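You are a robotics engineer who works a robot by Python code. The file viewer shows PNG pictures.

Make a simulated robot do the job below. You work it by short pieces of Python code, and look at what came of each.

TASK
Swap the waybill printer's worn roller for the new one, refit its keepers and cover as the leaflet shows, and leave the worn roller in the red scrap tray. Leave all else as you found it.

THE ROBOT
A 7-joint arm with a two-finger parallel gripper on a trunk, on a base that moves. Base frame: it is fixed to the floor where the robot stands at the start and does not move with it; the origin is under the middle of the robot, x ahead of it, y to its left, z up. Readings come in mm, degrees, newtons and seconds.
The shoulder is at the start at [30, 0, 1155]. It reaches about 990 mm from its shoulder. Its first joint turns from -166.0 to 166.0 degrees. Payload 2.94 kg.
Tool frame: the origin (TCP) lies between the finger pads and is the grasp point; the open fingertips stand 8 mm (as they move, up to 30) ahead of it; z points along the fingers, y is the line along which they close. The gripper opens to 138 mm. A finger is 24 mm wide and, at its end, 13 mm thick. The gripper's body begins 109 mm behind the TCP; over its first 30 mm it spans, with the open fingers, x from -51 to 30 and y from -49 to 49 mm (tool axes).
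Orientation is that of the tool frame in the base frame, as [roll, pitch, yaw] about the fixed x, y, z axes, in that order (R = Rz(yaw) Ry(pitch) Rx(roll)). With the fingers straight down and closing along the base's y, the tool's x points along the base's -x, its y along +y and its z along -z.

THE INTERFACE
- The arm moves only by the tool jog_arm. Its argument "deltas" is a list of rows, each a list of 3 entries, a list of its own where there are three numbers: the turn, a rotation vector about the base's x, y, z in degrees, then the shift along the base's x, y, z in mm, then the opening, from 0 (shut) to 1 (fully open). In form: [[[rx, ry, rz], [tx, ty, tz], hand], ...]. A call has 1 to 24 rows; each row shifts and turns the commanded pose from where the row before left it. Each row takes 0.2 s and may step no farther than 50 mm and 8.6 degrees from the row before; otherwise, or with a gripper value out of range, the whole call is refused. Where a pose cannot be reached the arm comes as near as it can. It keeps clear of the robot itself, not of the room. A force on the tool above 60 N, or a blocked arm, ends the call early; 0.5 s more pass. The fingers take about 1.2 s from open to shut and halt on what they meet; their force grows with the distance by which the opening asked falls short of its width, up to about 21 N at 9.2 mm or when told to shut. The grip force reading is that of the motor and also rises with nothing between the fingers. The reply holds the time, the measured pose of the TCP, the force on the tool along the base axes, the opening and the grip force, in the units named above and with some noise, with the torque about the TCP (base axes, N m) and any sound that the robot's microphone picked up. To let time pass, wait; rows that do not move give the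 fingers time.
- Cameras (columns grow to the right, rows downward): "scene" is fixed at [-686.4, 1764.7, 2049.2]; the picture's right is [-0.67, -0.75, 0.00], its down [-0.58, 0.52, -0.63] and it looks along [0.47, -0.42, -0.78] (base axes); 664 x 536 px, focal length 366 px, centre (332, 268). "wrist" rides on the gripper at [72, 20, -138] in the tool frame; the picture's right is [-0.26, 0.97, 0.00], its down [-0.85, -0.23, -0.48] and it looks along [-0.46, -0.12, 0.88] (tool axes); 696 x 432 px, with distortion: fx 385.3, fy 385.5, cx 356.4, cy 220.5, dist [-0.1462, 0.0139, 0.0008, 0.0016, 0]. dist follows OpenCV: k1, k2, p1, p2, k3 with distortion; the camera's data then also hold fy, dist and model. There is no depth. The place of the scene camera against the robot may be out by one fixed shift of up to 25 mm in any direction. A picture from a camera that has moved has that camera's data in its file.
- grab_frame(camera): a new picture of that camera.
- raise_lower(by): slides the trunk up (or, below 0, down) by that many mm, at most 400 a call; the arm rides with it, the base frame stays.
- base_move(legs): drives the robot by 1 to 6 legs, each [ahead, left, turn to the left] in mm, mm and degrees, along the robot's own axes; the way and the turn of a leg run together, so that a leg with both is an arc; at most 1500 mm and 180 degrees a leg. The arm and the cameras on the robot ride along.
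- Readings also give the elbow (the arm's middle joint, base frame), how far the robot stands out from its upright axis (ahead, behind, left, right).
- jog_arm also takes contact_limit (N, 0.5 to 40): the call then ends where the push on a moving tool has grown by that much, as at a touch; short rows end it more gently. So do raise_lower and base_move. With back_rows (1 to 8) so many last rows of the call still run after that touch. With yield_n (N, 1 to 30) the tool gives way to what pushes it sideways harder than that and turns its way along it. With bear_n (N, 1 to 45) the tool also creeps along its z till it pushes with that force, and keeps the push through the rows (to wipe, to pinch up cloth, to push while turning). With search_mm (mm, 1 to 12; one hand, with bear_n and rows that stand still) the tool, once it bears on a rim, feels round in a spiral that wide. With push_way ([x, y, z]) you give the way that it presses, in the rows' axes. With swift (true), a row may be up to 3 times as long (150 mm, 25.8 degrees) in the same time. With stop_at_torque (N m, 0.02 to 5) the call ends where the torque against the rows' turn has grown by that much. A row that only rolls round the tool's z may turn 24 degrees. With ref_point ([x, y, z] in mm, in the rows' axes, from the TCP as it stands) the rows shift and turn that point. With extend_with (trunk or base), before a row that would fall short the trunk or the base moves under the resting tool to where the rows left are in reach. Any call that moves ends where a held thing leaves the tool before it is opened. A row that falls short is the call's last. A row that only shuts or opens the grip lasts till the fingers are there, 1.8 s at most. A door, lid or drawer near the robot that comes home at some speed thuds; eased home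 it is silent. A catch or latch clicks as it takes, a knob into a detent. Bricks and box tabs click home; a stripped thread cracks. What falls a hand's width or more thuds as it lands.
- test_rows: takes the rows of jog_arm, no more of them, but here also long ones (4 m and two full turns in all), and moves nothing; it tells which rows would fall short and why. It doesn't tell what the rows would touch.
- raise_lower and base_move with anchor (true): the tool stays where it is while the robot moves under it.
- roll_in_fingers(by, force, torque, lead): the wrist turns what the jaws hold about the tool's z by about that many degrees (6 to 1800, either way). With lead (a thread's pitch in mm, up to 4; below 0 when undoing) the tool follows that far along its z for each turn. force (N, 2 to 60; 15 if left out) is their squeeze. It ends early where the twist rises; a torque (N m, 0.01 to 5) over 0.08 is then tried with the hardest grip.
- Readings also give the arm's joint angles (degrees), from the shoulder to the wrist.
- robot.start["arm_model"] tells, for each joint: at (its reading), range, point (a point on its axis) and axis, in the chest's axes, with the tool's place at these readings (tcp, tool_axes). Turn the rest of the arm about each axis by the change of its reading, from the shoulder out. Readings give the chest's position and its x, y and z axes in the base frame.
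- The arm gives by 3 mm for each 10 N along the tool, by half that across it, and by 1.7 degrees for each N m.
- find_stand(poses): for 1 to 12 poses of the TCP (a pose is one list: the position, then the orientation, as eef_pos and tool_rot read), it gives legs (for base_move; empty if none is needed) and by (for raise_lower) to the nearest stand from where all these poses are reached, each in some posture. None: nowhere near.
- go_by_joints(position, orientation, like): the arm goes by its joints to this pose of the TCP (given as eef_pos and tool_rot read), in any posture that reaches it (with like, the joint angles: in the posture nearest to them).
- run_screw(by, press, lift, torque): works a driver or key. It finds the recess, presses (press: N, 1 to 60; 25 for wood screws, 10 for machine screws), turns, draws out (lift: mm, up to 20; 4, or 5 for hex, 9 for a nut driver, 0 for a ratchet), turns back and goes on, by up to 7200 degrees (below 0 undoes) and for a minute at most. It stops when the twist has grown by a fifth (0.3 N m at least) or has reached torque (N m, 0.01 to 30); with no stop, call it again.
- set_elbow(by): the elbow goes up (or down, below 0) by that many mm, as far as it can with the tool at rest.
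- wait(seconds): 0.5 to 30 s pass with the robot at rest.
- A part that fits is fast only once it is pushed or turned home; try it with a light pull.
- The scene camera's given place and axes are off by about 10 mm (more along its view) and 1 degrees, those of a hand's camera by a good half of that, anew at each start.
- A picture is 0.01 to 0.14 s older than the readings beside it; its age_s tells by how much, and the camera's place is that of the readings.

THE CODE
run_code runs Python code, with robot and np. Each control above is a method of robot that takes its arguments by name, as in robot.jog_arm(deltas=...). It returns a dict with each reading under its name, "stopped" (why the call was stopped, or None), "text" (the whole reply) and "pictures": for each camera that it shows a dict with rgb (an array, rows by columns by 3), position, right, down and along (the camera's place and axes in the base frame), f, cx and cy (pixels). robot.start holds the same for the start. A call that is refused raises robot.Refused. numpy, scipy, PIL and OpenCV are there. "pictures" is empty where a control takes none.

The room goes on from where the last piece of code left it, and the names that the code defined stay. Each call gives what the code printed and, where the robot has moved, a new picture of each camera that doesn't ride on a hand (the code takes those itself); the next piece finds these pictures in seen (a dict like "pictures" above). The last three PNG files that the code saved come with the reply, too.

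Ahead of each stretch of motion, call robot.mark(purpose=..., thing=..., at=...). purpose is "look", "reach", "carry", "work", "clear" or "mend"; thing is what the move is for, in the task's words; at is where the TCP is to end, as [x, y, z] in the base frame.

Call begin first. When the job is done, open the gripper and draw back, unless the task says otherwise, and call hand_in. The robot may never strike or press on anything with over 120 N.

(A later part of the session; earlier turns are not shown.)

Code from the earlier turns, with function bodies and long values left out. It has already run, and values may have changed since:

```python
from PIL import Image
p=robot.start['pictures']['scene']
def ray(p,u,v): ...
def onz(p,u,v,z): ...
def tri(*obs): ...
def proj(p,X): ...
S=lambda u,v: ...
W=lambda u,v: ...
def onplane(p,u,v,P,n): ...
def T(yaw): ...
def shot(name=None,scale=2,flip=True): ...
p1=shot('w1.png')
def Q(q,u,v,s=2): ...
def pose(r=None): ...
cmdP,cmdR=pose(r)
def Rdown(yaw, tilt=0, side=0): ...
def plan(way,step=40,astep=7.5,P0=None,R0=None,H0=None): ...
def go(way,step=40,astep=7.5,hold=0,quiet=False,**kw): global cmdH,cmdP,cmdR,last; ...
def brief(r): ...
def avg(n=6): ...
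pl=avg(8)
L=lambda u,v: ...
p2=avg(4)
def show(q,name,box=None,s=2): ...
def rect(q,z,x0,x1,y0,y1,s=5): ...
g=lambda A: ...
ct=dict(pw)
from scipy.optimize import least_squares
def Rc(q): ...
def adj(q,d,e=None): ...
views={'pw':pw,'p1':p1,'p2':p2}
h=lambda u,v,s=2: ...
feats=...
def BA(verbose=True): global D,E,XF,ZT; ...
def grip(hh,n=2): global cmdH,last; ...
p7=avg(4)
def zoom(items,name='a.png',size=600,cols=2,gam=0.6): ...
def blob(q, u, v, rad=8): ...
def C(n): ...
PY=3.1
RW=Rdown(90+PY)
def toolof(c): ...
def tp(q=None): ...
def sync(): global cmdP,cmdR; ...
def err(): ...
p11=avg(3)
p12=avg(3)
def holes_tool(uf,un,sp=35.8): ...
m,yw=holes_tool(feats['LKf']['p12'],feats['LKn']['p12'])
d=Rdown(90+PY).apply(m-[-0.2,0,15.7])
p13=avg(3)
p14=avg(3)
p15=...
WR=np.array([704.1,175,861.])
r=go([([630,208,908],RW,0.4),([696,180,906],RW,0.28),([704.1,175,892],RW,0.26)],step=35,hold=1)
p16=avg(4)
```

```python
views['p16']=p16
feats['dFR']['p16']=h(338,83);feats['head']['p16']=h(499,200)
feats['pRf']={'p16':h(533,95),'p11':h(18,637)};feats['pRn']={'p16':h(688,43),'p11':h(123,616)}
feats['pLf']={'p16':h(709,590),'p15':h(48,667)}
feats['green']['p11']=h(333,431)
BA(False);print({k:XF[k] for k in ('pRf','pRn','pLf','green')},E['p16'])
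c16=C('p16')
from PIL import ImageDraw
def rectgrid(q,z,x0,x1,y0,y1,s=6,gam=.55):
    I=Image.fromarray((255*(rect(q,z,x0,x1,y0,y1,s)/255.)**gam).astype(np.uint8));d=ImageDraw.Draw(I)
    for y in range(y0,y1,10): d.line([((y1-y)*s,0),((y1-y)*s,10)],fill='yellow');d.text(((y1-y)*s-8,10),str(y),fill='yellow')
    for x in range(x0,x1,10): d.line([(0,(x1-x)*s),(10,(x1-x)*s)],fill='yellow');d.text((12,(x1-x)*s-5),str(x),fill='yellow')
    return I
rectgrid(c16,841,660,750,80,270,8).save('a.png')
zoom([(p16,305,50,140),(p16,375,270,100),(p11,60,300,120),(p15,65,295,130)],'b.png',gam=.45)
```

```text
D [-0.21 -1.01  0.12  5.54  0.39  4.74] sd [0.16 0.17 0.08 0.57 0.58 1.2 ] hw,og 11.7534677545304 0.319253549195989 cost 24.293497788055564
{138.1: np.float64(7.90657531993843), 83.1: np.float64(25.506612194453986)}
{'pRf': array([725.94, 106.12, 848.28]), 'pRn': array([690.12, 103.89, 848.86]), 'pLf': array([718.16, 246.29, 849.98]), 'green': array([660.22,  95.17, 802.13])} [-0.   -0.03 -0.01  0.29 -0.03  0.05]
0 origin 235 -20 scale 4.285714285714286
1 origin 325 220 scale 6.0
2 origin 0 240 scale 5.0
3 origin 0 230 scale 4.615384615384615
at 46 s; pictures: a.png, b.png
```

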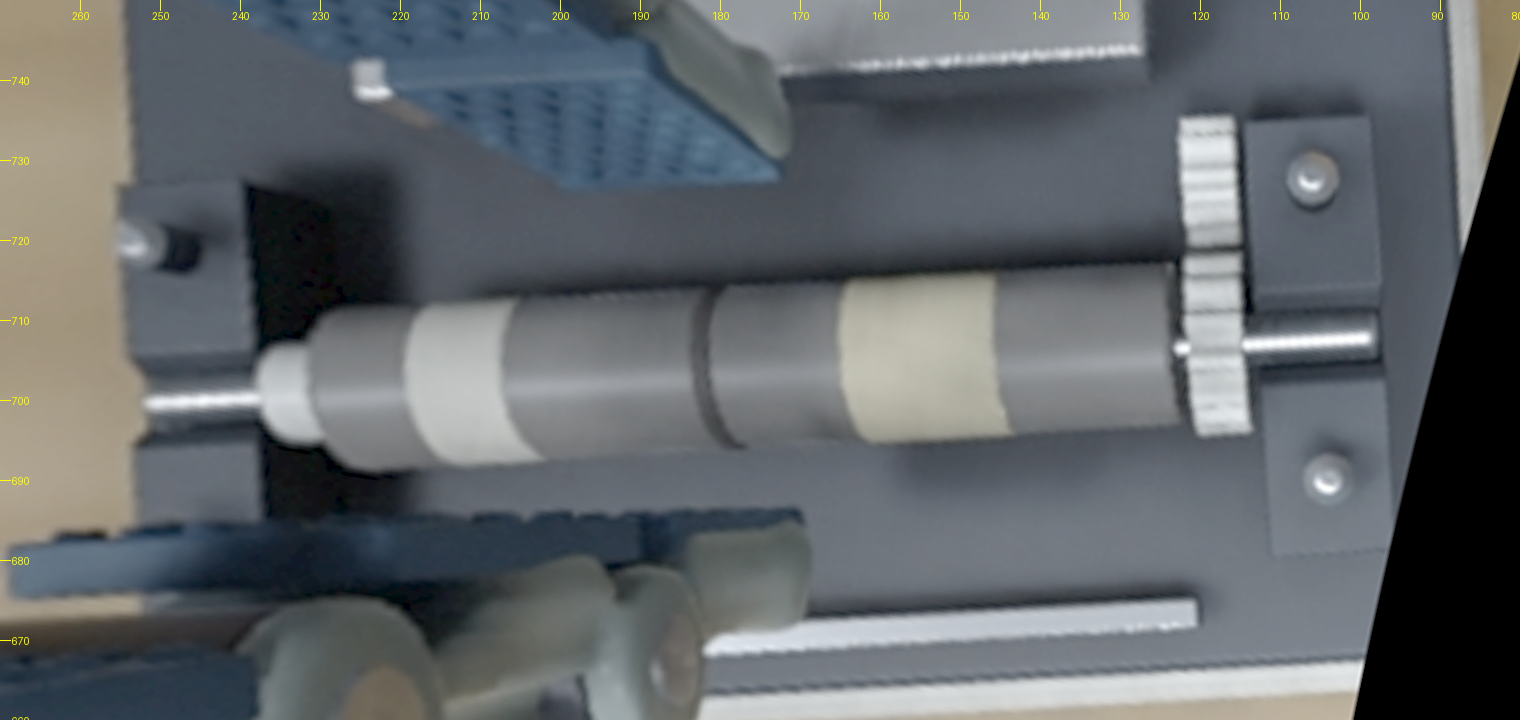

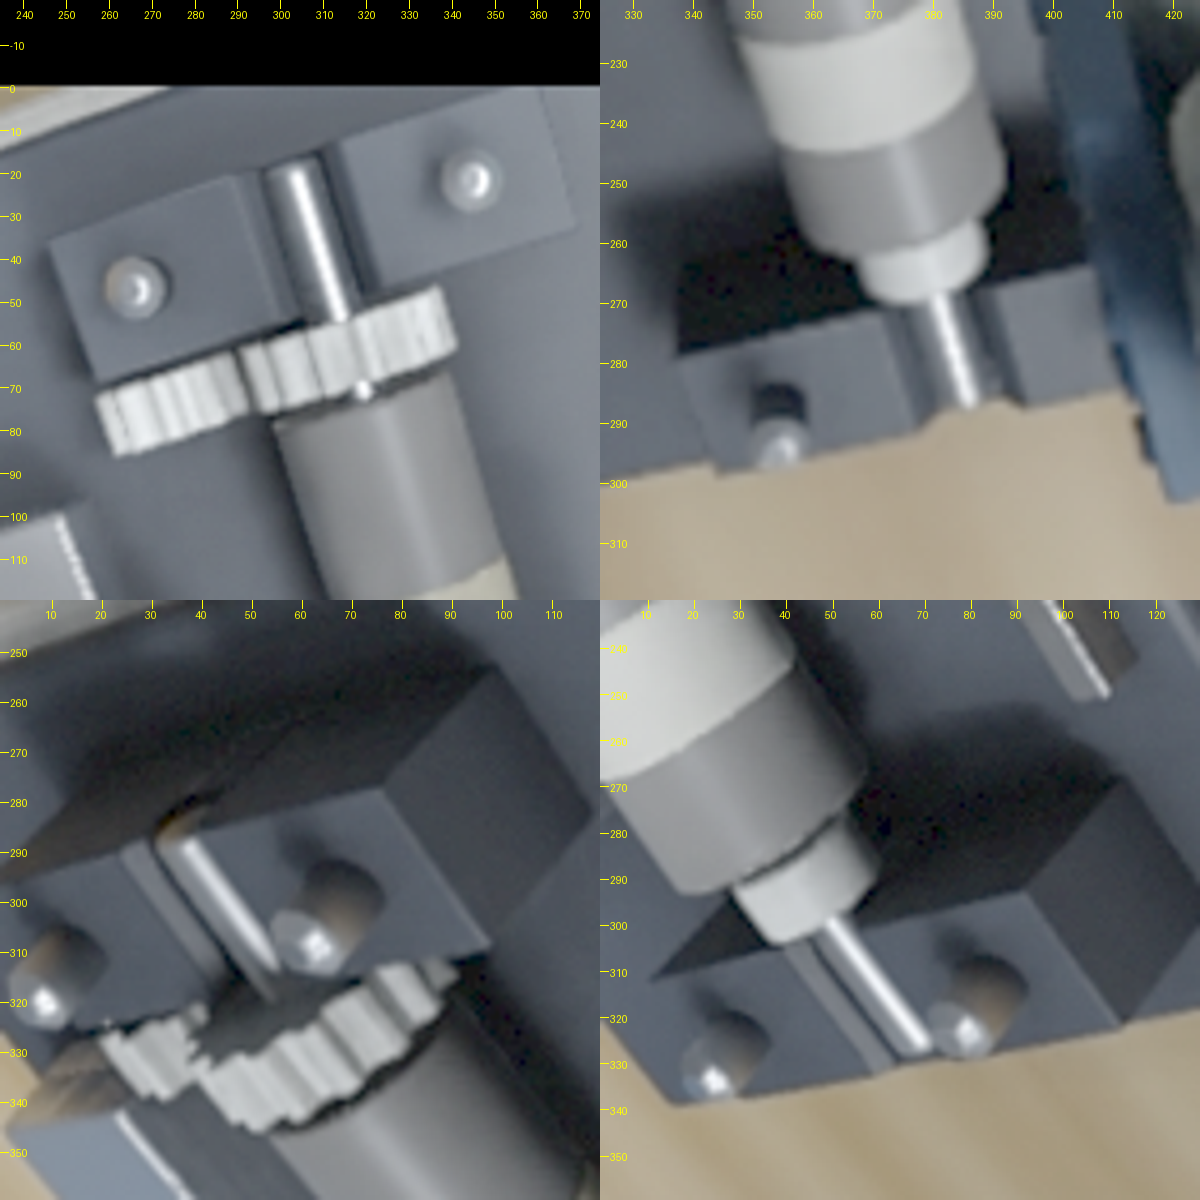

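```python
r=go([(cmdP+[0.8,0.1,-31.7],None,0.25,11)],quiet=True)
r=grip(0,2);err();WRgrip=tp();WRcmd=cmdP.copy();WRread=r['eef_pos']
p17=avg(4);show(p17,'w0.png')
if 15<r['opening']<23:
    robot.mark(purpose='carry',thing='worn roller',at=[675,665,822])
    r=go([(cmdP+[0,0,21],None,0,3.5)],contact_limit=15);err()
p18=avg(4);show(p18,'w.png')
```

```text
t: 48.3 | eef_pos: [703.6, 174.0, 857.4] | tool_rot: [-179.9, -0.3, -87.0] | wrist_force: [1.0, -0.6, 0.8] | mean force: [0.4, 0.18, 0.16] | moment: [-0.03, -0.01, 0.02] | opening: 19.6 | grip_force: 20.9 | joint angles: [22.5, 49.0, 7.2, 88.9, -8.5, 42.6, -97.6] | joints allow a turn about the tool's z of: [320.0, -110.0] | stopped: None
tool [703.98 174.73 860.83] meas-cmd [-0.92 -0.37  0.53] [-0.14 -0.02 -0.05]
t: 49.9 | eef_pos: [704.3, 172.6, 878.8] | tool_rot: [-179.9, -0.3, -87.0] | wrist_force: [-1.2, 0.4, -0.2] | moment: [-0.02, -0.02, -0.02] | opening: 19.6 | grip_force: 21.0 | joint angles: [22.9, 46.9, 7.6, 88.7, -8.3, 44.9, -97.8] | joints allow a turn about the tool's z of: [320.0, -110.0] | stopped: None
tool [704.65 174.2  880.88] meas-cmd [-0.25 -0.9  -0.42] [-0.1  -0.   -0.14]
at 50 s; pictures: scene, w0.png, w.png
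```

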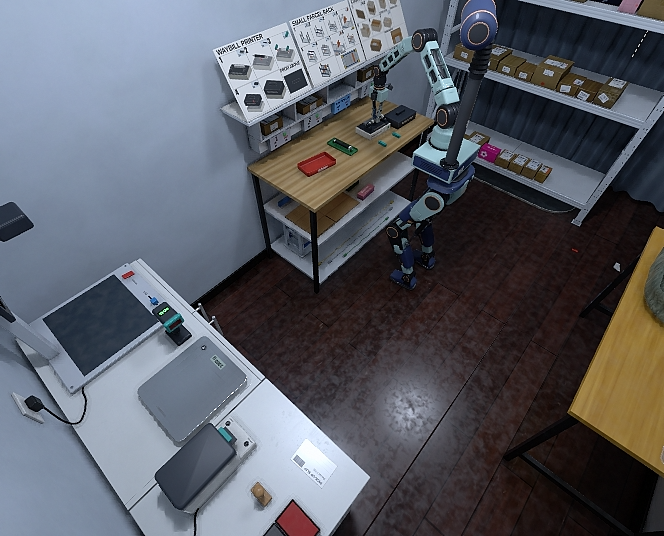

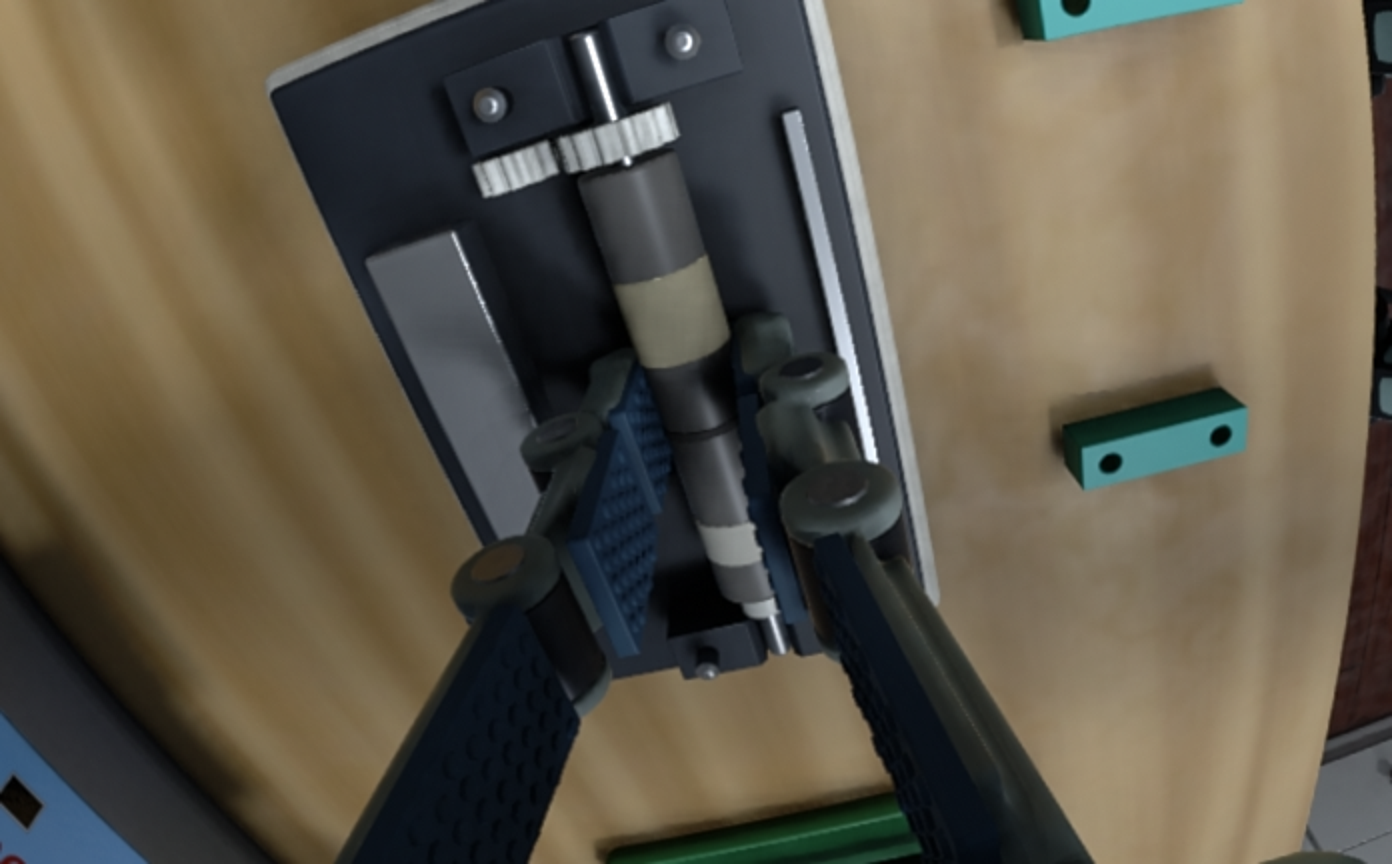

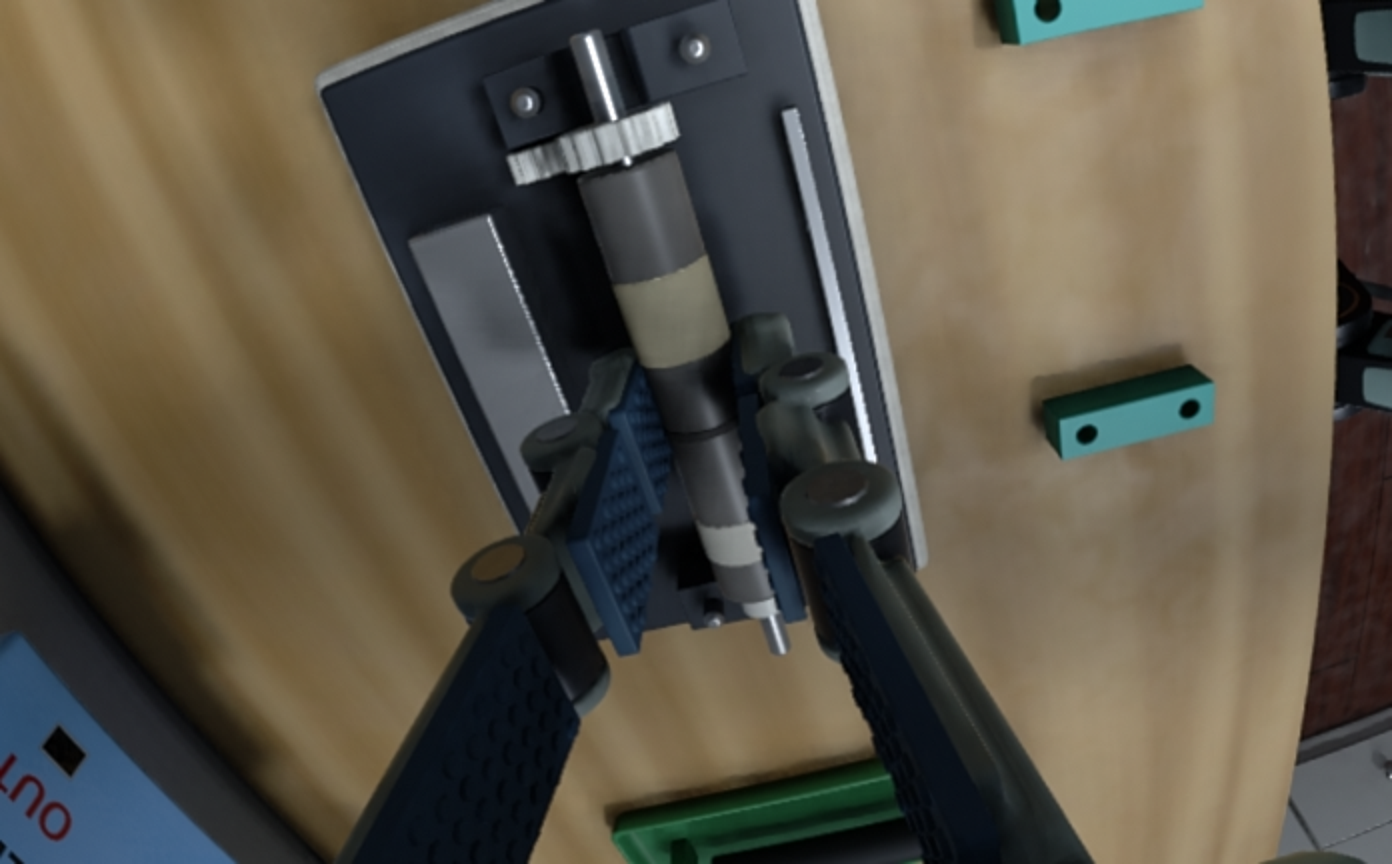

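```python
# calibrate scene camera against wrist-measured points
s2=lambda u,v:(290+(u+.5)/12-.5,95+(v+.5)/12-.5)
pts=[(XF['cFR'],s2(1037,160)),(XF['cFL'],s2(790,298)),(XF['cNL'],s2(975,388)),(XF['green'],s2(1183,385)),(XF['gFR'],s2(535,508)),(XF['gFL'],s2(440,570)),(XF['gNR'],s2(822,655))]
sp=dict(p)
def rs(x):
    c=adj(sp,x);return np.concatenate([(proj(c,X)[0]-uv)/.7 for X,uv in pts]+[x[:3]/1,x[3:]/15])
xs=least_squares(rs,np.zeros(6)).x;print(xs,rs(xs)[:14]);cs=adj(sp,xs)
cl=adj(pl,D)
S2=lambda u,v:(cs,(u+.5)/5+200-.5,(v+.5)/5-.5);L2=lambda u,v:(cl,695-((u+.5)/3-.5),431-((v+.5)/3-.5))
print('shelf corner',tri(L2(330,1172),S2(245,622)),'leaflet BL',tri(L2(330,1155),S2(240,610)),'BR',tri(L2(1510,1125),S2(560,440)))
zs=tri(L2(330,1172),S2(245,622))[0][2]
print([onz(*L2(*q),zs) for q in [(330,1172),(1000,1180),(1600,1140),(2080,1050)]],onz(*S2(1055,205),zs))
c1,c2,c12,c14=C('p1'),C('p2'),C('p12'),adj(p14,D)
print('tray near right',tri(Q(c1,1318,253),Q(c2,975,803)))
for z in (800,):
    print('tray',[onz(cs,*s2(*q),z) for q in [(80,835),(220,945),(560,775),(415,678)]],onz(*Q(c2,812,823),z),onz(*Q(c2,975,803),z))
zoom([(p12,325,380,60),(p12,462,352,60),(p2,345,370,50),(p2,455,345,50),(p1,540,280,50),(p7,465,390,50)],'b.png',size=450,cols=3,gam=.6)
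```

```text
[-0.26  0.05 -0.1  -1.3   6.98 -3.85] [ 0.13 -0.17  0.3  -0.43 -0.05 -0.21 -0.07 -0.38  0.12  0.33 -0.45 -0.29
  0.    1.24]
shelf corner (array([ 716.13, 1024.85, 1152.38]), array([1.84, 1.84])) leaflet BL (array([ 720.09, 1024.5 , 1160.16]), array([0.23, 0.23])) BR (array([ 765.12,  609.84, 1166.28]), array([1.16, 1.16]))
[array([ 718.58, 1027.49, 1152.38]), array([ 751.89,  762.19, 1152.38]), array([ 772.01,  583.47, 1152.38]), array([ 792.67,  431.01, 1152.38])] [ 854.25 -254.22 1152.38]
tray near right (array([611.05, 576.26, 784.42]), array([0.14, 0.14]))
tray [array([737.04, 766.09, 800.  ]), array([629.65, 769.49, 800.  ]), array([623.09, 566.59, 800.  ]), array([728.18, 566.57, 800.  ])] [718.76 547.69 800.  ] [614.5 553.  800. ]
0 origin 295 350 scale 7.5
1 origin 432 322 scale 7.5
2 origin 320 345 scale 9.0
3 origin 430 320 scale 9.0
4 origin 515 255 scale 9.0
5 origin 440 365 scale 9.0
at 50 s; pictures: b.png
```

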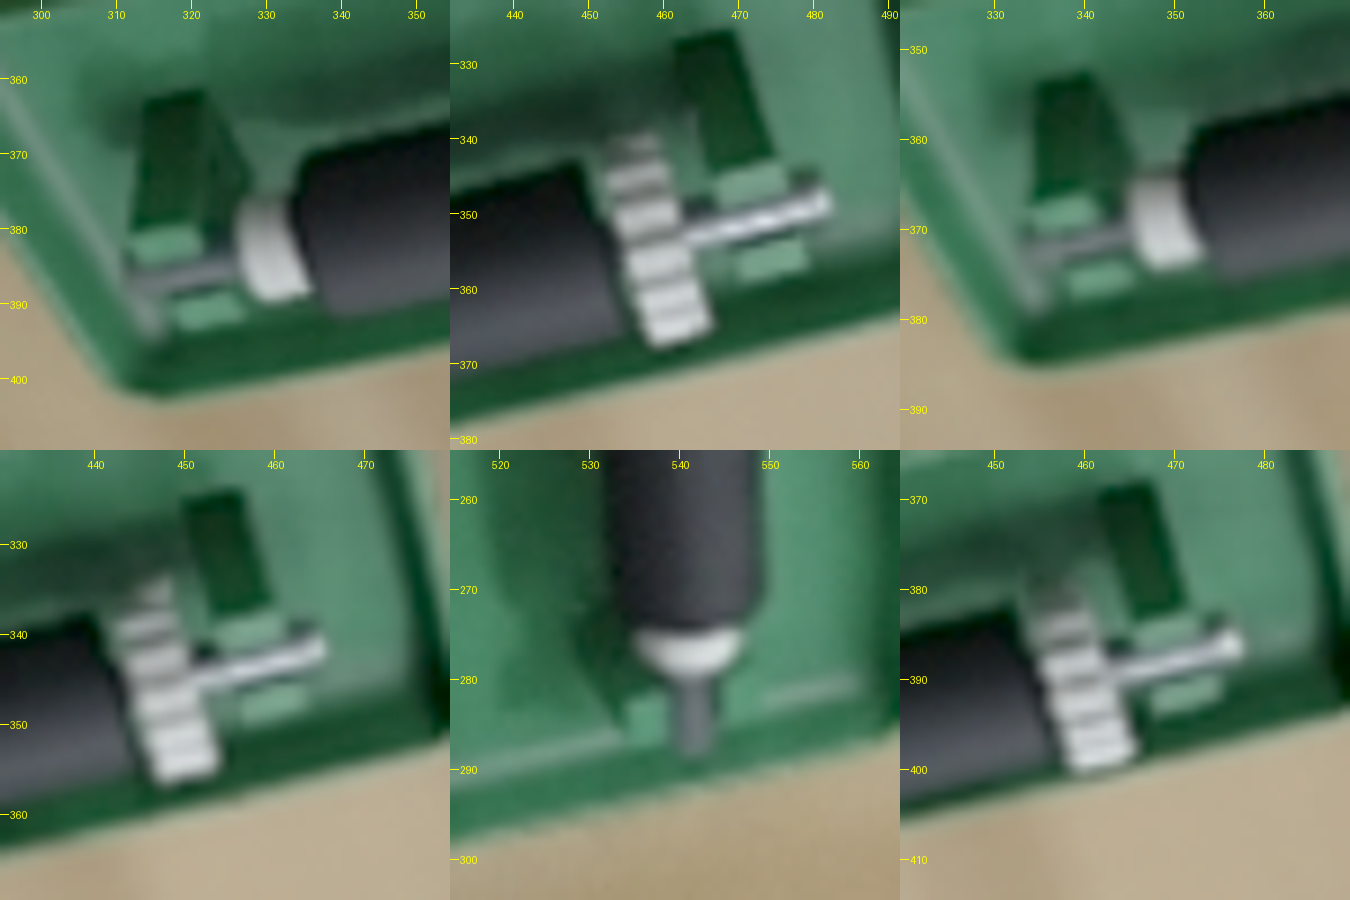

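```python
RT=Rdown(89)
way=[([702,190,896],None,0,20),([680,620,885],RT,0,40),([676,660,868],RT,0,25),([676,664,845],RT,0,23)]
rows,_=plan(way);print(robot.test_rows(deltas=rows)['text'])
r=go(way);err()
p19=avg(3);show(p19,'w.png')
```

```text
every row is in reach
t: 53.6 | eef_pos: [674.4, 664.6, 844.8] | tool_rot: [-179.9, 0.0, -90.9] | wrist_force: [0.6, -1.0, -0.4] | moment: [0.02, 0.02, 0.02] | opening: 19.6 | grip_force: 20.2 | joint angles: [-26.5, 63.5, 6.9, 61.1, -7.5, 55.7, -48.2] | joints allow a turn about the tool's z of: [250.0, -140.0] | stopped: None
tool [676.15 666.37 844.95] meas-cmd [ 0.15  2.37 -0.05] [ 0.14 -0.18 -0.04]
at 54 s; pictures: scene, w.png
```

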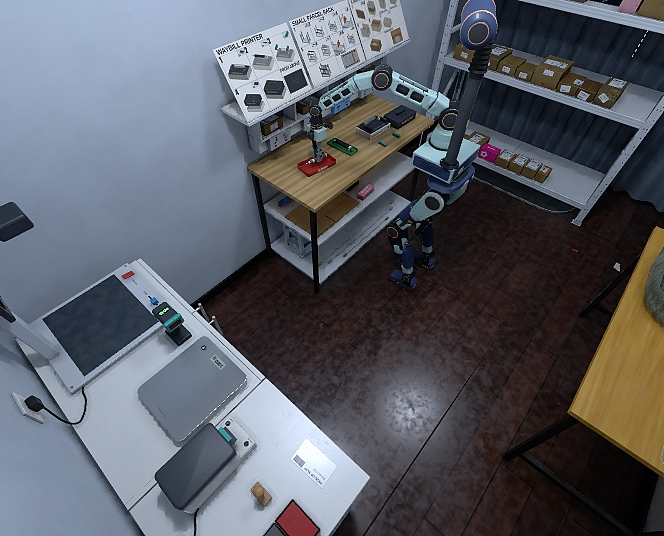

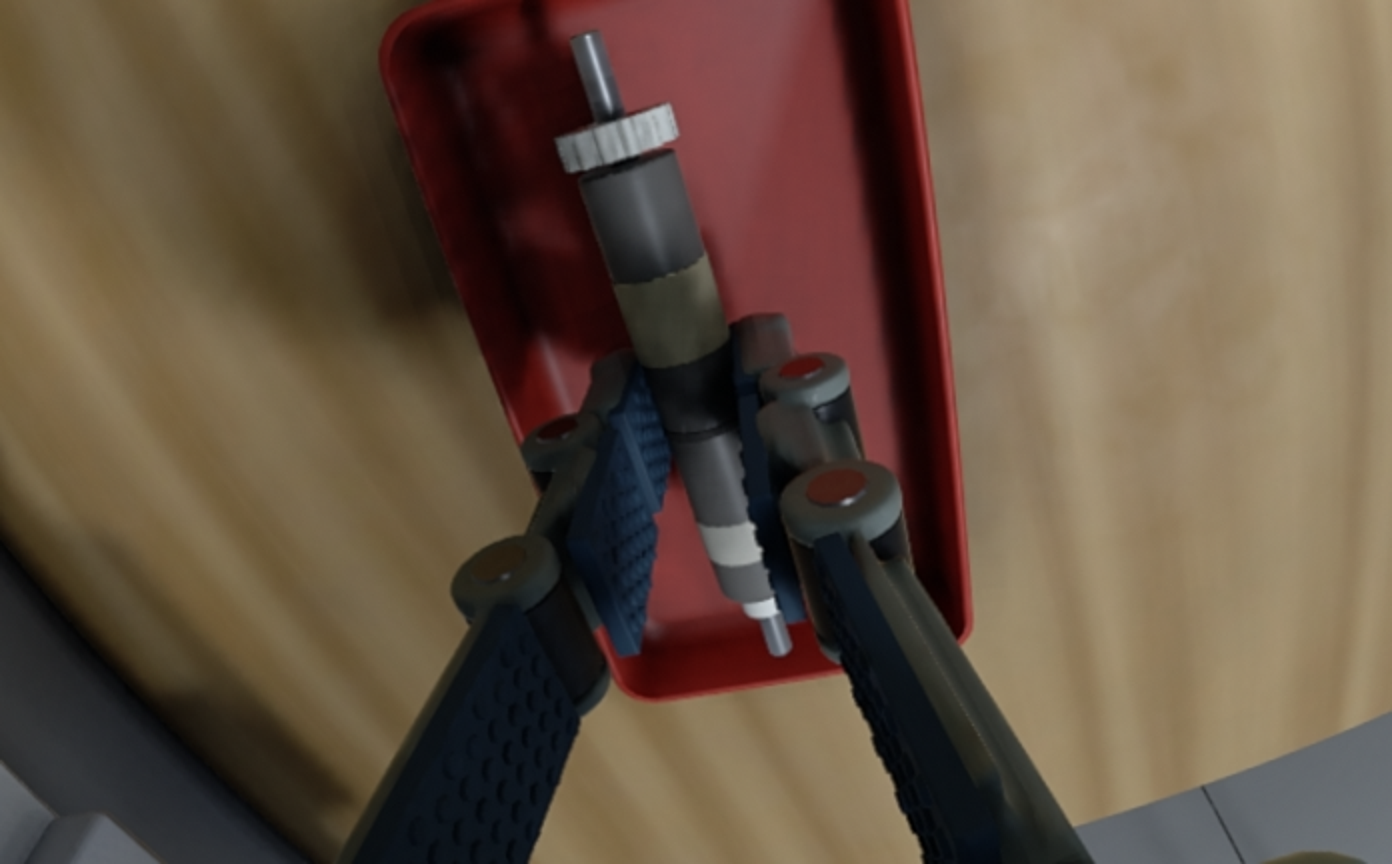

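```python
c19=adj(p19,D)
for z in (800,808): print([onz(*Q(c19,*q),z) for q in [(378,45),(440,0),(908,0),(972,630),(650,701),(830,674)]])
print(tri(Q(c19,636,703),(cs,*s2(80,835))),tri(Q(c19,975,648),(cs,*s2(220,945))))
feats['tip']={'p1':(541.6,288.5),'p2':(333.5,373.2),'p12':(311.3,387.3),'p7':h(695,833)}
feats['tipN']={'p2':(465.5,341),'p12':(482,347.8),'p7':(477.3,385.7)}
feats['gFR']['p12']=h(559,708);feats['gFL']['p12']=h(626,809)
BA(False);print(XF['tip'],XF['tipN'],np.linalg.norm(XF['tip']-XF['tipN']))
for z in (806,810):
  a_,b_=onz(C('p12'),311.3,387.3,z),onz(C('p12'),482,347.8,z);print(z,a_,b_,(a_+b_)/2,np.linalg.norm(a_-b_),np.degrees(np.arctan2(*(a_-b_)[[1,0]])))
```

```text
[array([723.23, 574.53, 800.  ]), array([706.12, 570.92, 800.  ]), array([611.17, 600.97, 800.  ]), array([623.09, 777.32, 800.  ]), array([729.52, 778.65, 800.  ]), array([669.66, 782.71, 800.  ])]
[array([719.94, 575.59, 808.  ]), array([703.6 , 572.14, 808.  ]), array([612.9 , 600.84, 808.  ]), array([624.29, 769.28, 808.  ]), array([725.95, 770.55, 808.  ]), array([668.77, 774.44, 808.  ])]
(array([730.59, 771.17, 806.5 ]), array([0.69, 0.69])) (array([623.18, 775.93, 807.72]), array([1.42, 1.42]))
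D [-0.25 -0.99  0.12  5.5   0.26  4.53] sd [0.16 0.16 0.08 0.55 0.57 1.21] hw,og 11.772510124485619 0.3927162160952352 cost 29.51096915933992
{138.1: np.float64(7.9145373223597195), 83.1: np.float64(25.557940347005673)}
[787.56 448.36 806.12] [635.49 432.89 802.9 ] 152.8866881833455
806 [787.77 447.98 806.  ] [636.18 429.53 806.  ] [711.98 438.76 806.  ] 152.7118873925972 6.939595800628834
810 [785.85 443.11 810.  ] [636.97 424.99 810.  ] [711.41 434.05 810.  ] 149.97770751307542 6.939595800628827
at 54 s; pictures: none, as the robot has not moved
```

```python
robot.mark(purpose='carry',thing='worn roller',at=[672,669,815])
r=go([([672,668,824],None,0,11)],quiet=True)
if not r['stopped']:
    r=go([([672,668,806],None,0,2)],contact_limit=3);err()
p20=avg(2);show(p20,'w.png')
```

```text
t: 56.4 | eef_pos: [672.8, 666.8, 814.1] | tool_rot: [-179.9, -0.1, -90.9] | wrist_force: [0.3, 0.4, 0.1] | moment: [-0.03, 0.01, 0.02] | opening: 19.6 | grip_force: 20.6 | joint angles: [-27.0, 66.7, 6.7, 60.0, -7.8, 53.7, -47.8] | joints allow a turn about the tool's z of: [250.0, -140.0] | stopped in row 7: the force on the tool changed by as much as was asked; the commanded pose now lies on the row's line, as far along as the tool got | stopped: stopped in row 7: the force on the tool changed by as much as was asked; the commanded pose now lies on the row's line, as far along as the tool got
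tool [672.62 668.89 815.45] meas-cmd [-0.18  2.09  1.35] [ 0.15 -0.13 -0.04]
at 56 s; pictures: scene, w.png
```

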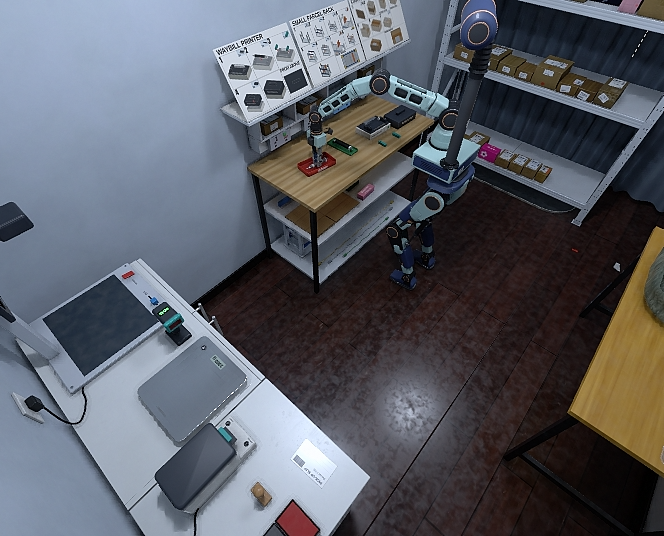

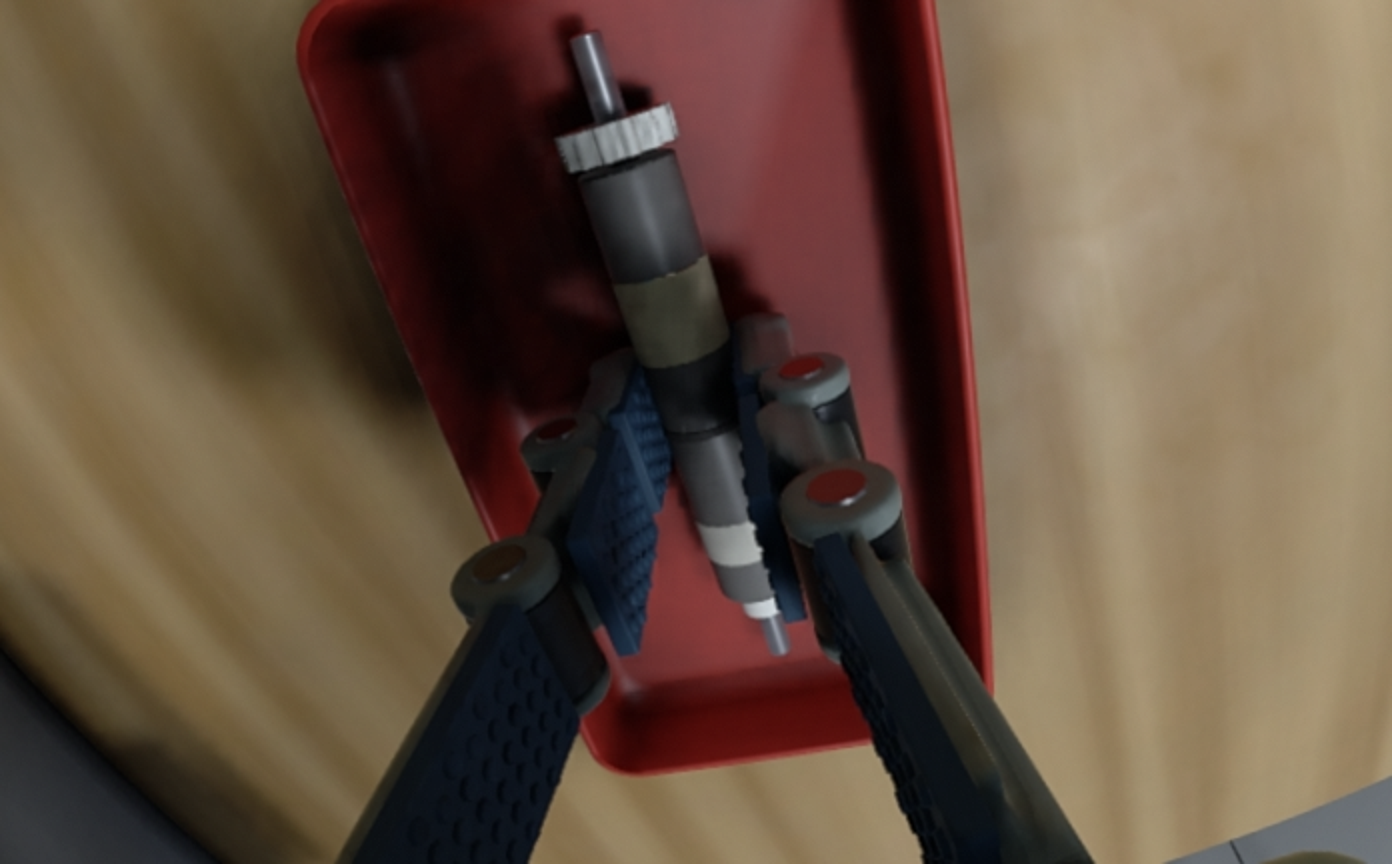

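```python
sync()
robot.mark(purpose='clear',thing='worn roller',at=[672,660,868])
r=grip(0.26,1)
r=go([(cmdP+[0,0,22],None,0.26,22),([673,655,870],None,0.26)],quiet=True)
RN=Rdown(6.9);NR=np.array([712,440,825.])
robot.mark(purpose='reach',thing='new roller',at=NR.tolist())
r=go([([708,455,872],Rdown(11),0.27),([712,440,857],RN,0.27)],step=35,hold=1);err()
p21=avg(4);show(p21,'w.png')
```

```text
t: 57.2 | eef_pos: [672.8, 666.6, 814.0] | tool_rot: [-179.9, -0.1, -90.9] | wrist_force: [0.5, 0.2, 0.3] | mean force: [0.19, 0.27, 0.05] | moment: [0.01, 0.0, 0.0] | opening: 35.6 | grip_force: 0.0 | joint angles: [-27.0, 66.7, 6.7, 60.0, -7.8, 53.7, -47.8] | joints allow a turn about the tool's z of: [250.0, -140.0] | stopped: None
t: 61.0 | eef_pos: [711.5, 435.7, 856.9] | tool_rot: [179.6, -0.2, -173.3] | wrist_force: [-0.5, 0.5, 0.0] | moment: [0.02, 0.04, -0.04] | opening: 37.4 | grip_force: 0.0 | joint angles: [-15.0, 52.2, -9.6, 83.0, 11.2, 45.9, 1.5] | joints allow a turn about the tool's z of: [200.0, -220.0] | stopped: None
tool [713.28 436.19 857.24] meas-cmd [ 1.28 -3.81  0.24] [ 0.38  0.07 -0.18]
at 61 s; pictures: scene, w.png
```

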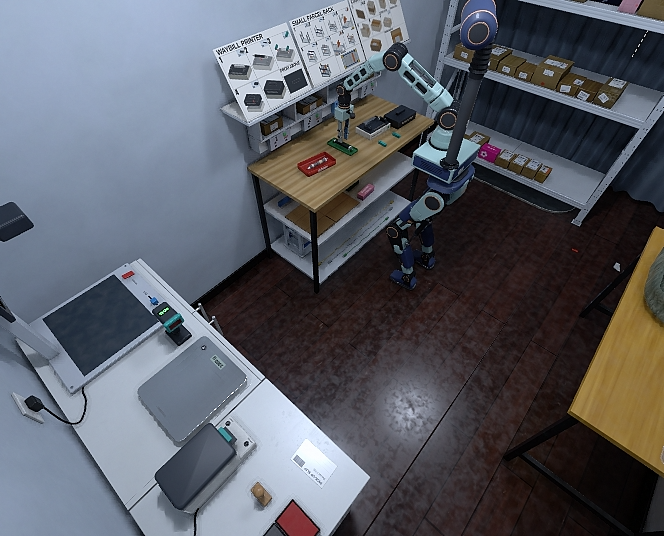

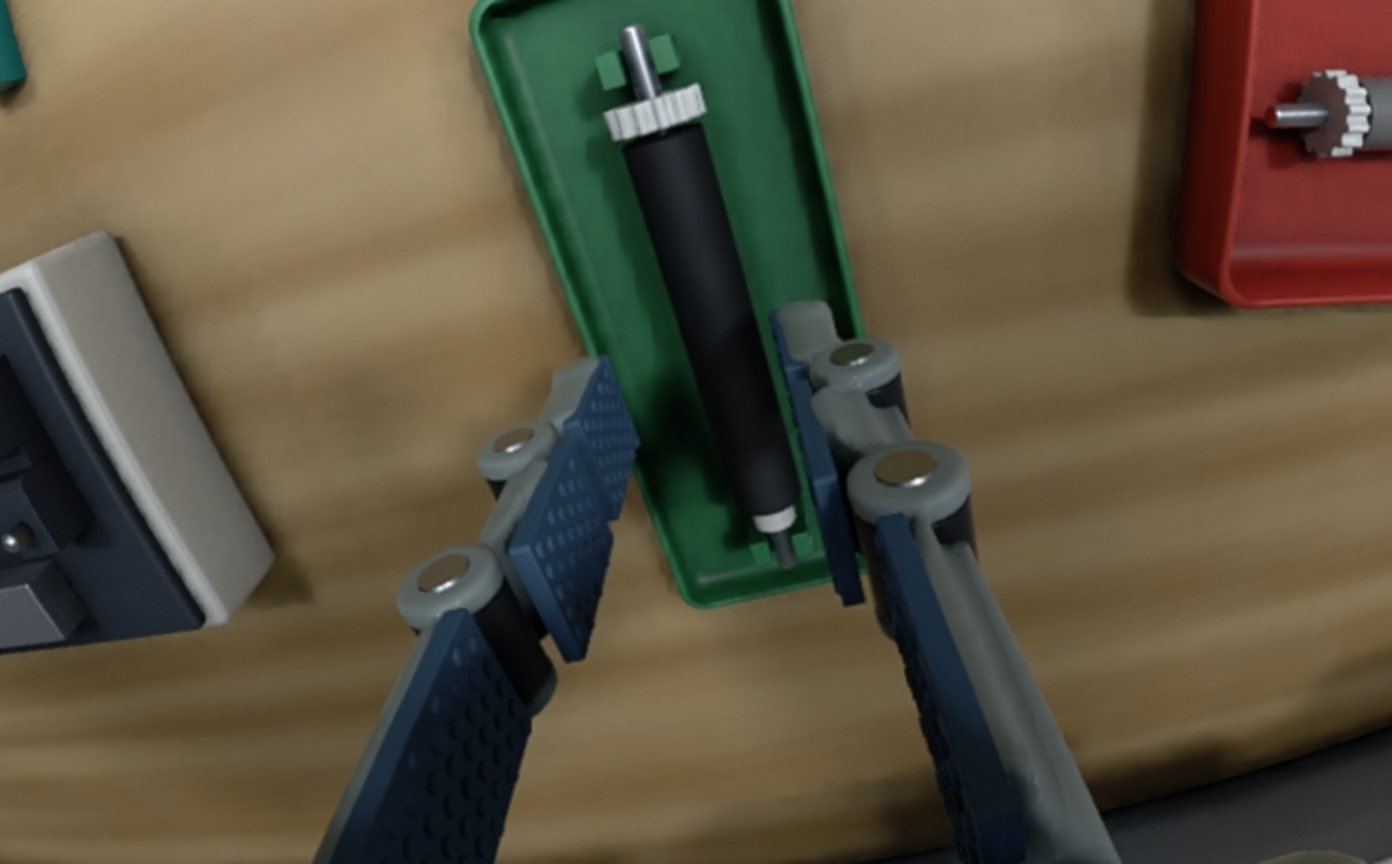

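```python
zoom([(p21,320,25,50),(p21,391,272,50),(p19,296,28,50),(p19,387,315,50),(p16,305,28,50),(p16,383,277,50)],'b.png',size=450,cols=2,gam=.6)
def two_tool(ua,ub,L):
    c=adj(ct,D);o,d1=ray(c,*ua);o,d2=ray(c,*ub)
    a1=d1/d1[2];a2=d2/d2[2];t=L/np.linalg.norm(a1-a2);A=o+a1*t;B=o+a2*t
    return (A+B)/2,np.degrees(np.arctan2((A-B)[1],(A-B)[0]))
print('new',two_tool(h(632,27),h(786,566),152.7))
print('p16',two_tool(h(607,37),h(769,573),152.7))
print('p19',two_tool(h(584,34),h(781,653),152.7))
```

```text
0 origin 295 0 scale 9.0
1 origin 366 247 scale 9.0
2 origin 271 3 scale 9.0
3 origin 362 290 scale 9.0
4 origin 280 3 scale 9.0
5 origin 358 252 scale 9.0
new (array([ 0.77,  4.79, 52.76]), np.float64(0.5330421586728915))
p16 (array([ 0.32, -0.88, 51.73]), np.float64(0.380374706499733))
p19 (array([ 0.54,  0.38, 16.85]), np.float64(0.0961503141637549))
at 61 s; pictures: b.png
```

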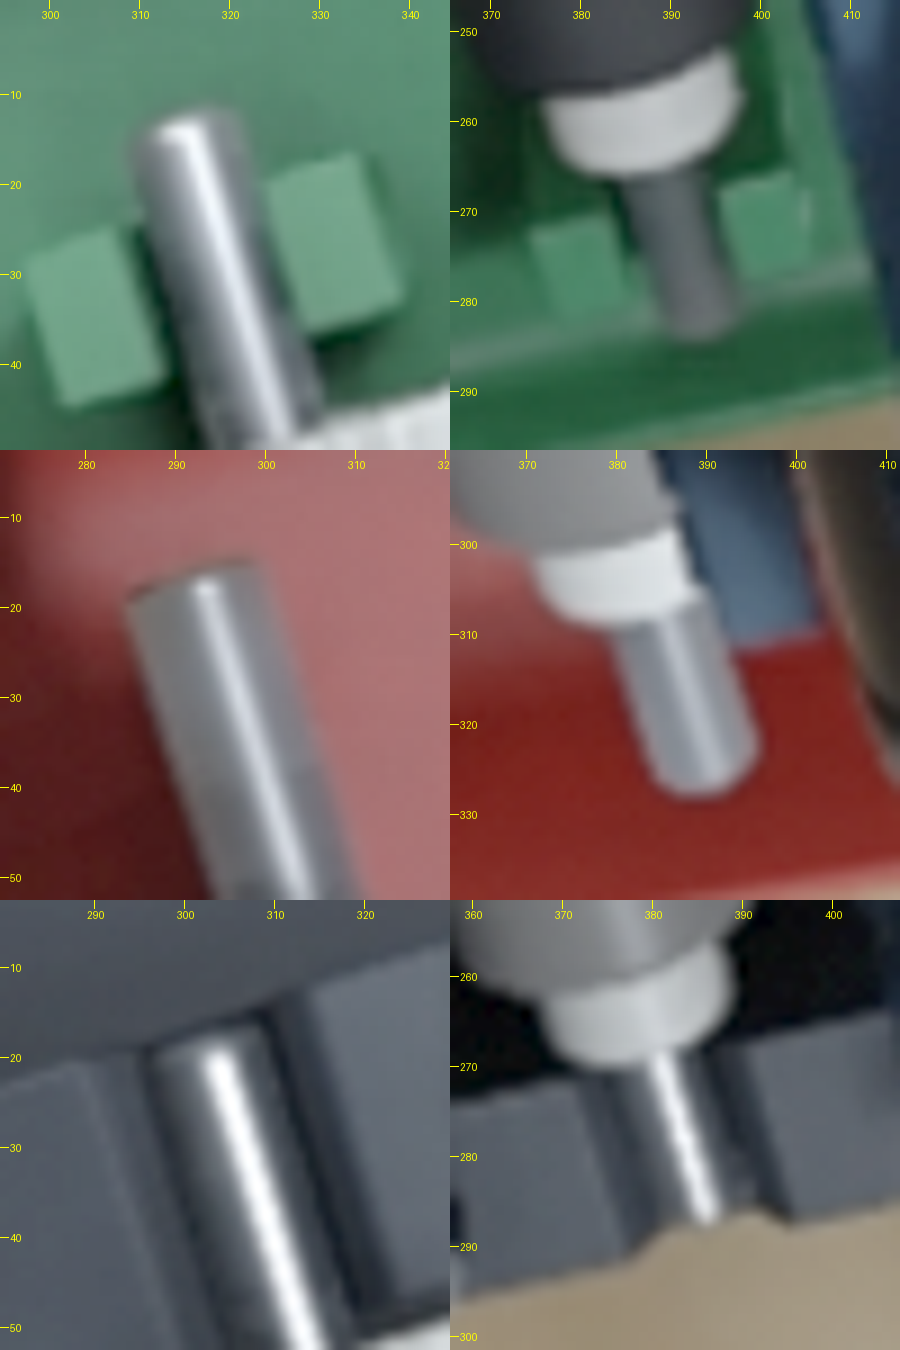

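```python
d=RN.apply([0.2,4.4,35.3])
r=go([(cmdP+d*[1,1,.4],Rdown(7.0),0.25,15),(cmdP+d,None,0.24,11)],quiet=True)
r=grip(0,2);err()
p22=avg(3);show(p22,'w0.png')
if 15<r['opening']<24:
    robot.mark(purpose='carry',thing='new roller',at=[704,175,861])
    r=go([(cmdP+[0,0,14],None,0,3.5)],contact_limit=10);err()
p23=avg(4);show(p23,'w.png')
```

```text
t: 63.1 | eef_pos: [712.2, 441.5, 821.0] | tool_rot: [179.6, -0.3, -173.3] | wrist_force: [0.2, -0.5, -0.7] | mean force: [0.0, 0.15, -0.27] | moment: [-0.02, 0.01, 0.0] | opening: 19.6 | grip_force: 21.4 | joint angles: [-15.1, 56.3, -8.9, 81.7, 11.6, 43.1, 1.8] | joints allow a turn about the tool's z of: [200.0, -220.0] | stopped: None
tool [711.87 442.24 820.23] meas-cmd [ 0.6  -2.11 -1.47] [ 0.33  0.24 -0.32]
t: 64.4 | eef_pos: [712.9, 440.8, 835.3] | tool_rot: [179.6, -0.3, -173.3] | wrist_force: [1.0, -0.2, -1.0] | moment: [0.0, 0.02, 0.0] | opening: 19.6 | grip_force: 20.6 | joint angles: [-15.1, 54.7, -9.1, 82.2, 11.3, 44.2, 1.8] | joints allow a turn about the tool's z of: [200.0, -220.0] | stopped: None
tool [712.24 439.48 834.75] meas-cmd [ 0.96 -4.86 -0.95] [ 0.43  0.13 -0.24]
at 64 s; pictures: scene, w0.png, w.png
```

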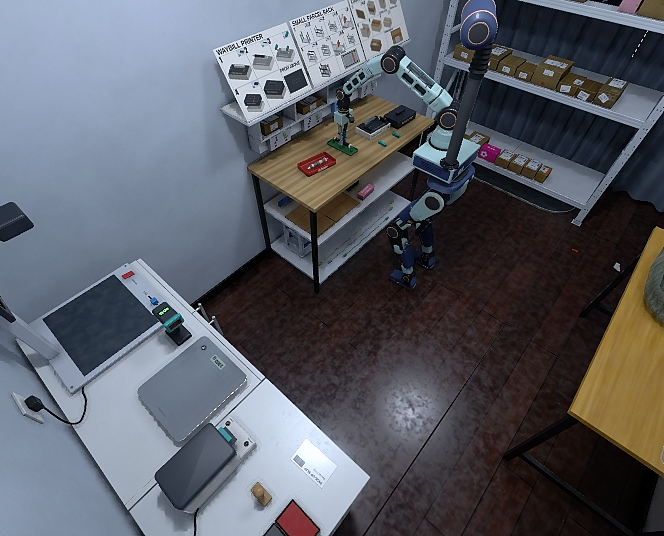

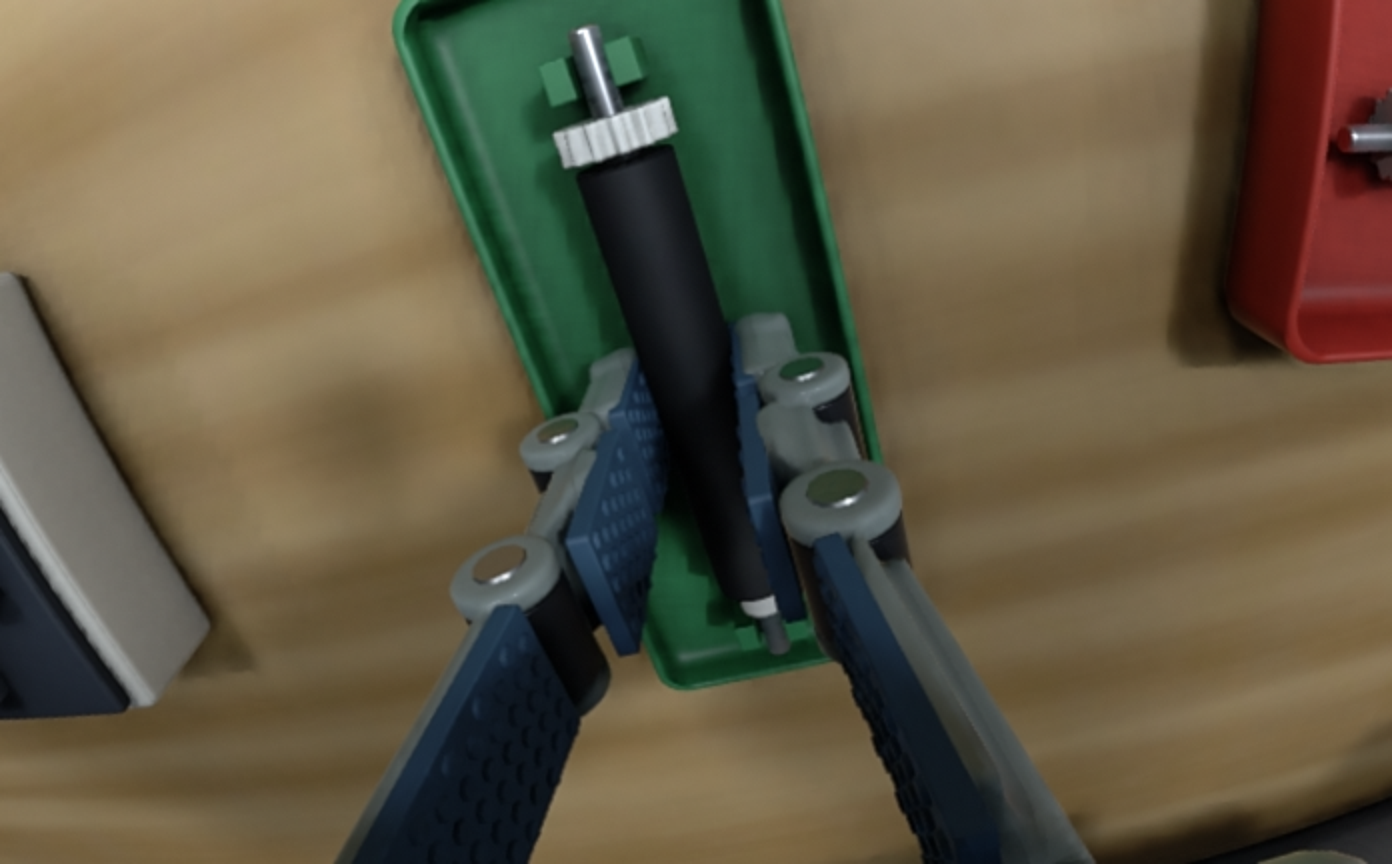

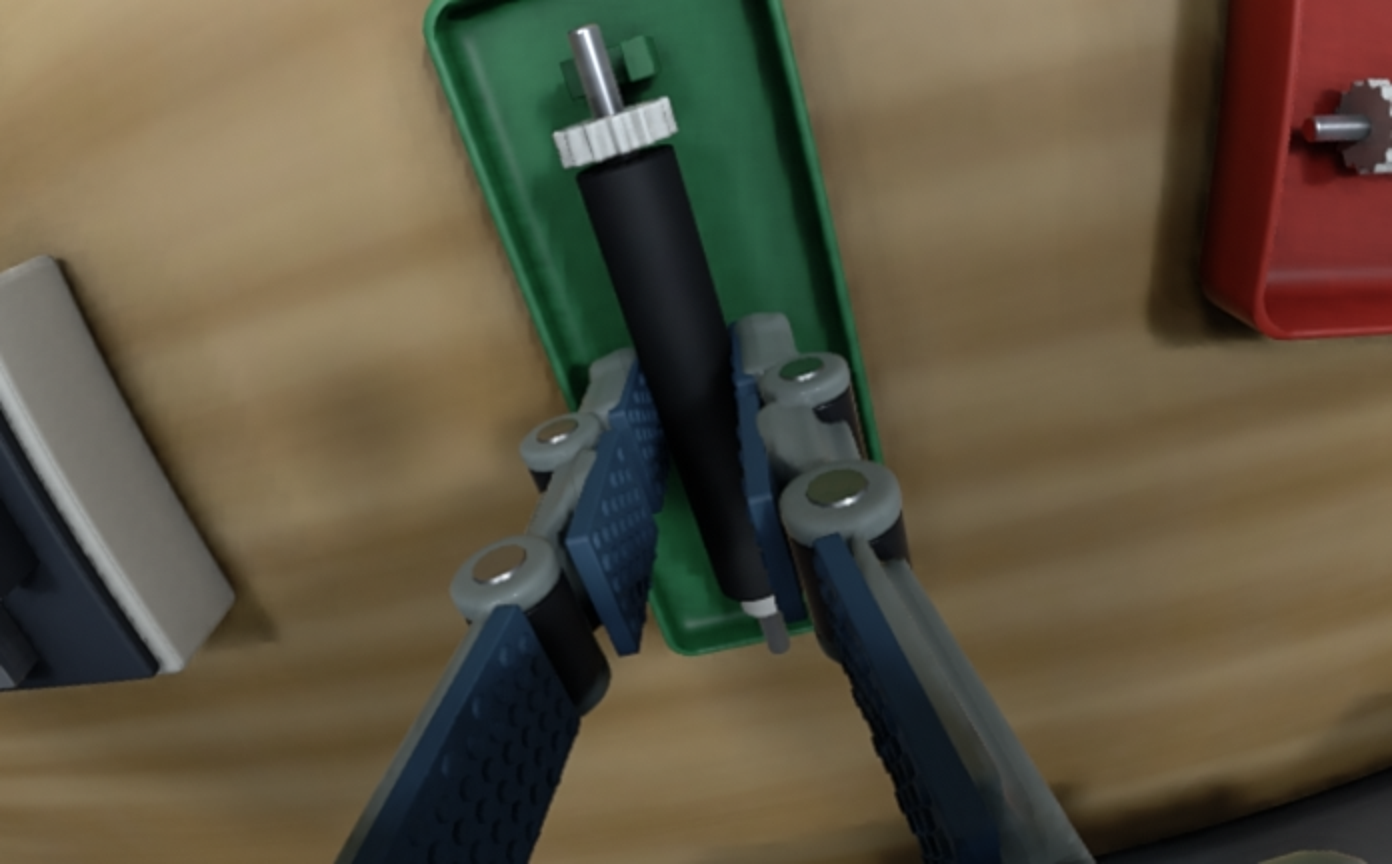

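```python
print(two_tool(h(584,26),h(780,652),152.7))
cmdP=cmdP+[0.8,-2.5,-0.8]
r=go([([710,432,875],Rdown(10),0,22),([706,385,905],Rdown(28),0,30),([704,200,905],RW,0,30),([704.2,177,895],RW,0,20),([704.2,175.9,880],RW,0,15)],hold=1);err()
p24=avg(4);show(p24,'w.png')
```

```text
(array([ 1.8 ,  0.66, 15.97]), np.float64(0.3249466420021295))
t: 68.4 | eef_pos: [701.5, 176.9, 877.4] | tool_rot: [-180.0, -0.3, -87.1] | wrist_force: [0.0, 0.1, -1.3] | moment: [0.03, 0.02, -0.02] | opening: 19.6 | grip_force: 21.2 | joint angles: [23.3, 46.9, 8.6, 89.4, -9.4, 44.4, -96.6] | joints allow a turn about the tool's z of: [320.0, -110.0] | stopped: None
tool [704.1  178.19 878.31] meas-cmd [-0.1   2.29 -1.69] [-0.17 -0.09 -0.24]
at 68 s; pictures: scene, w.png
```

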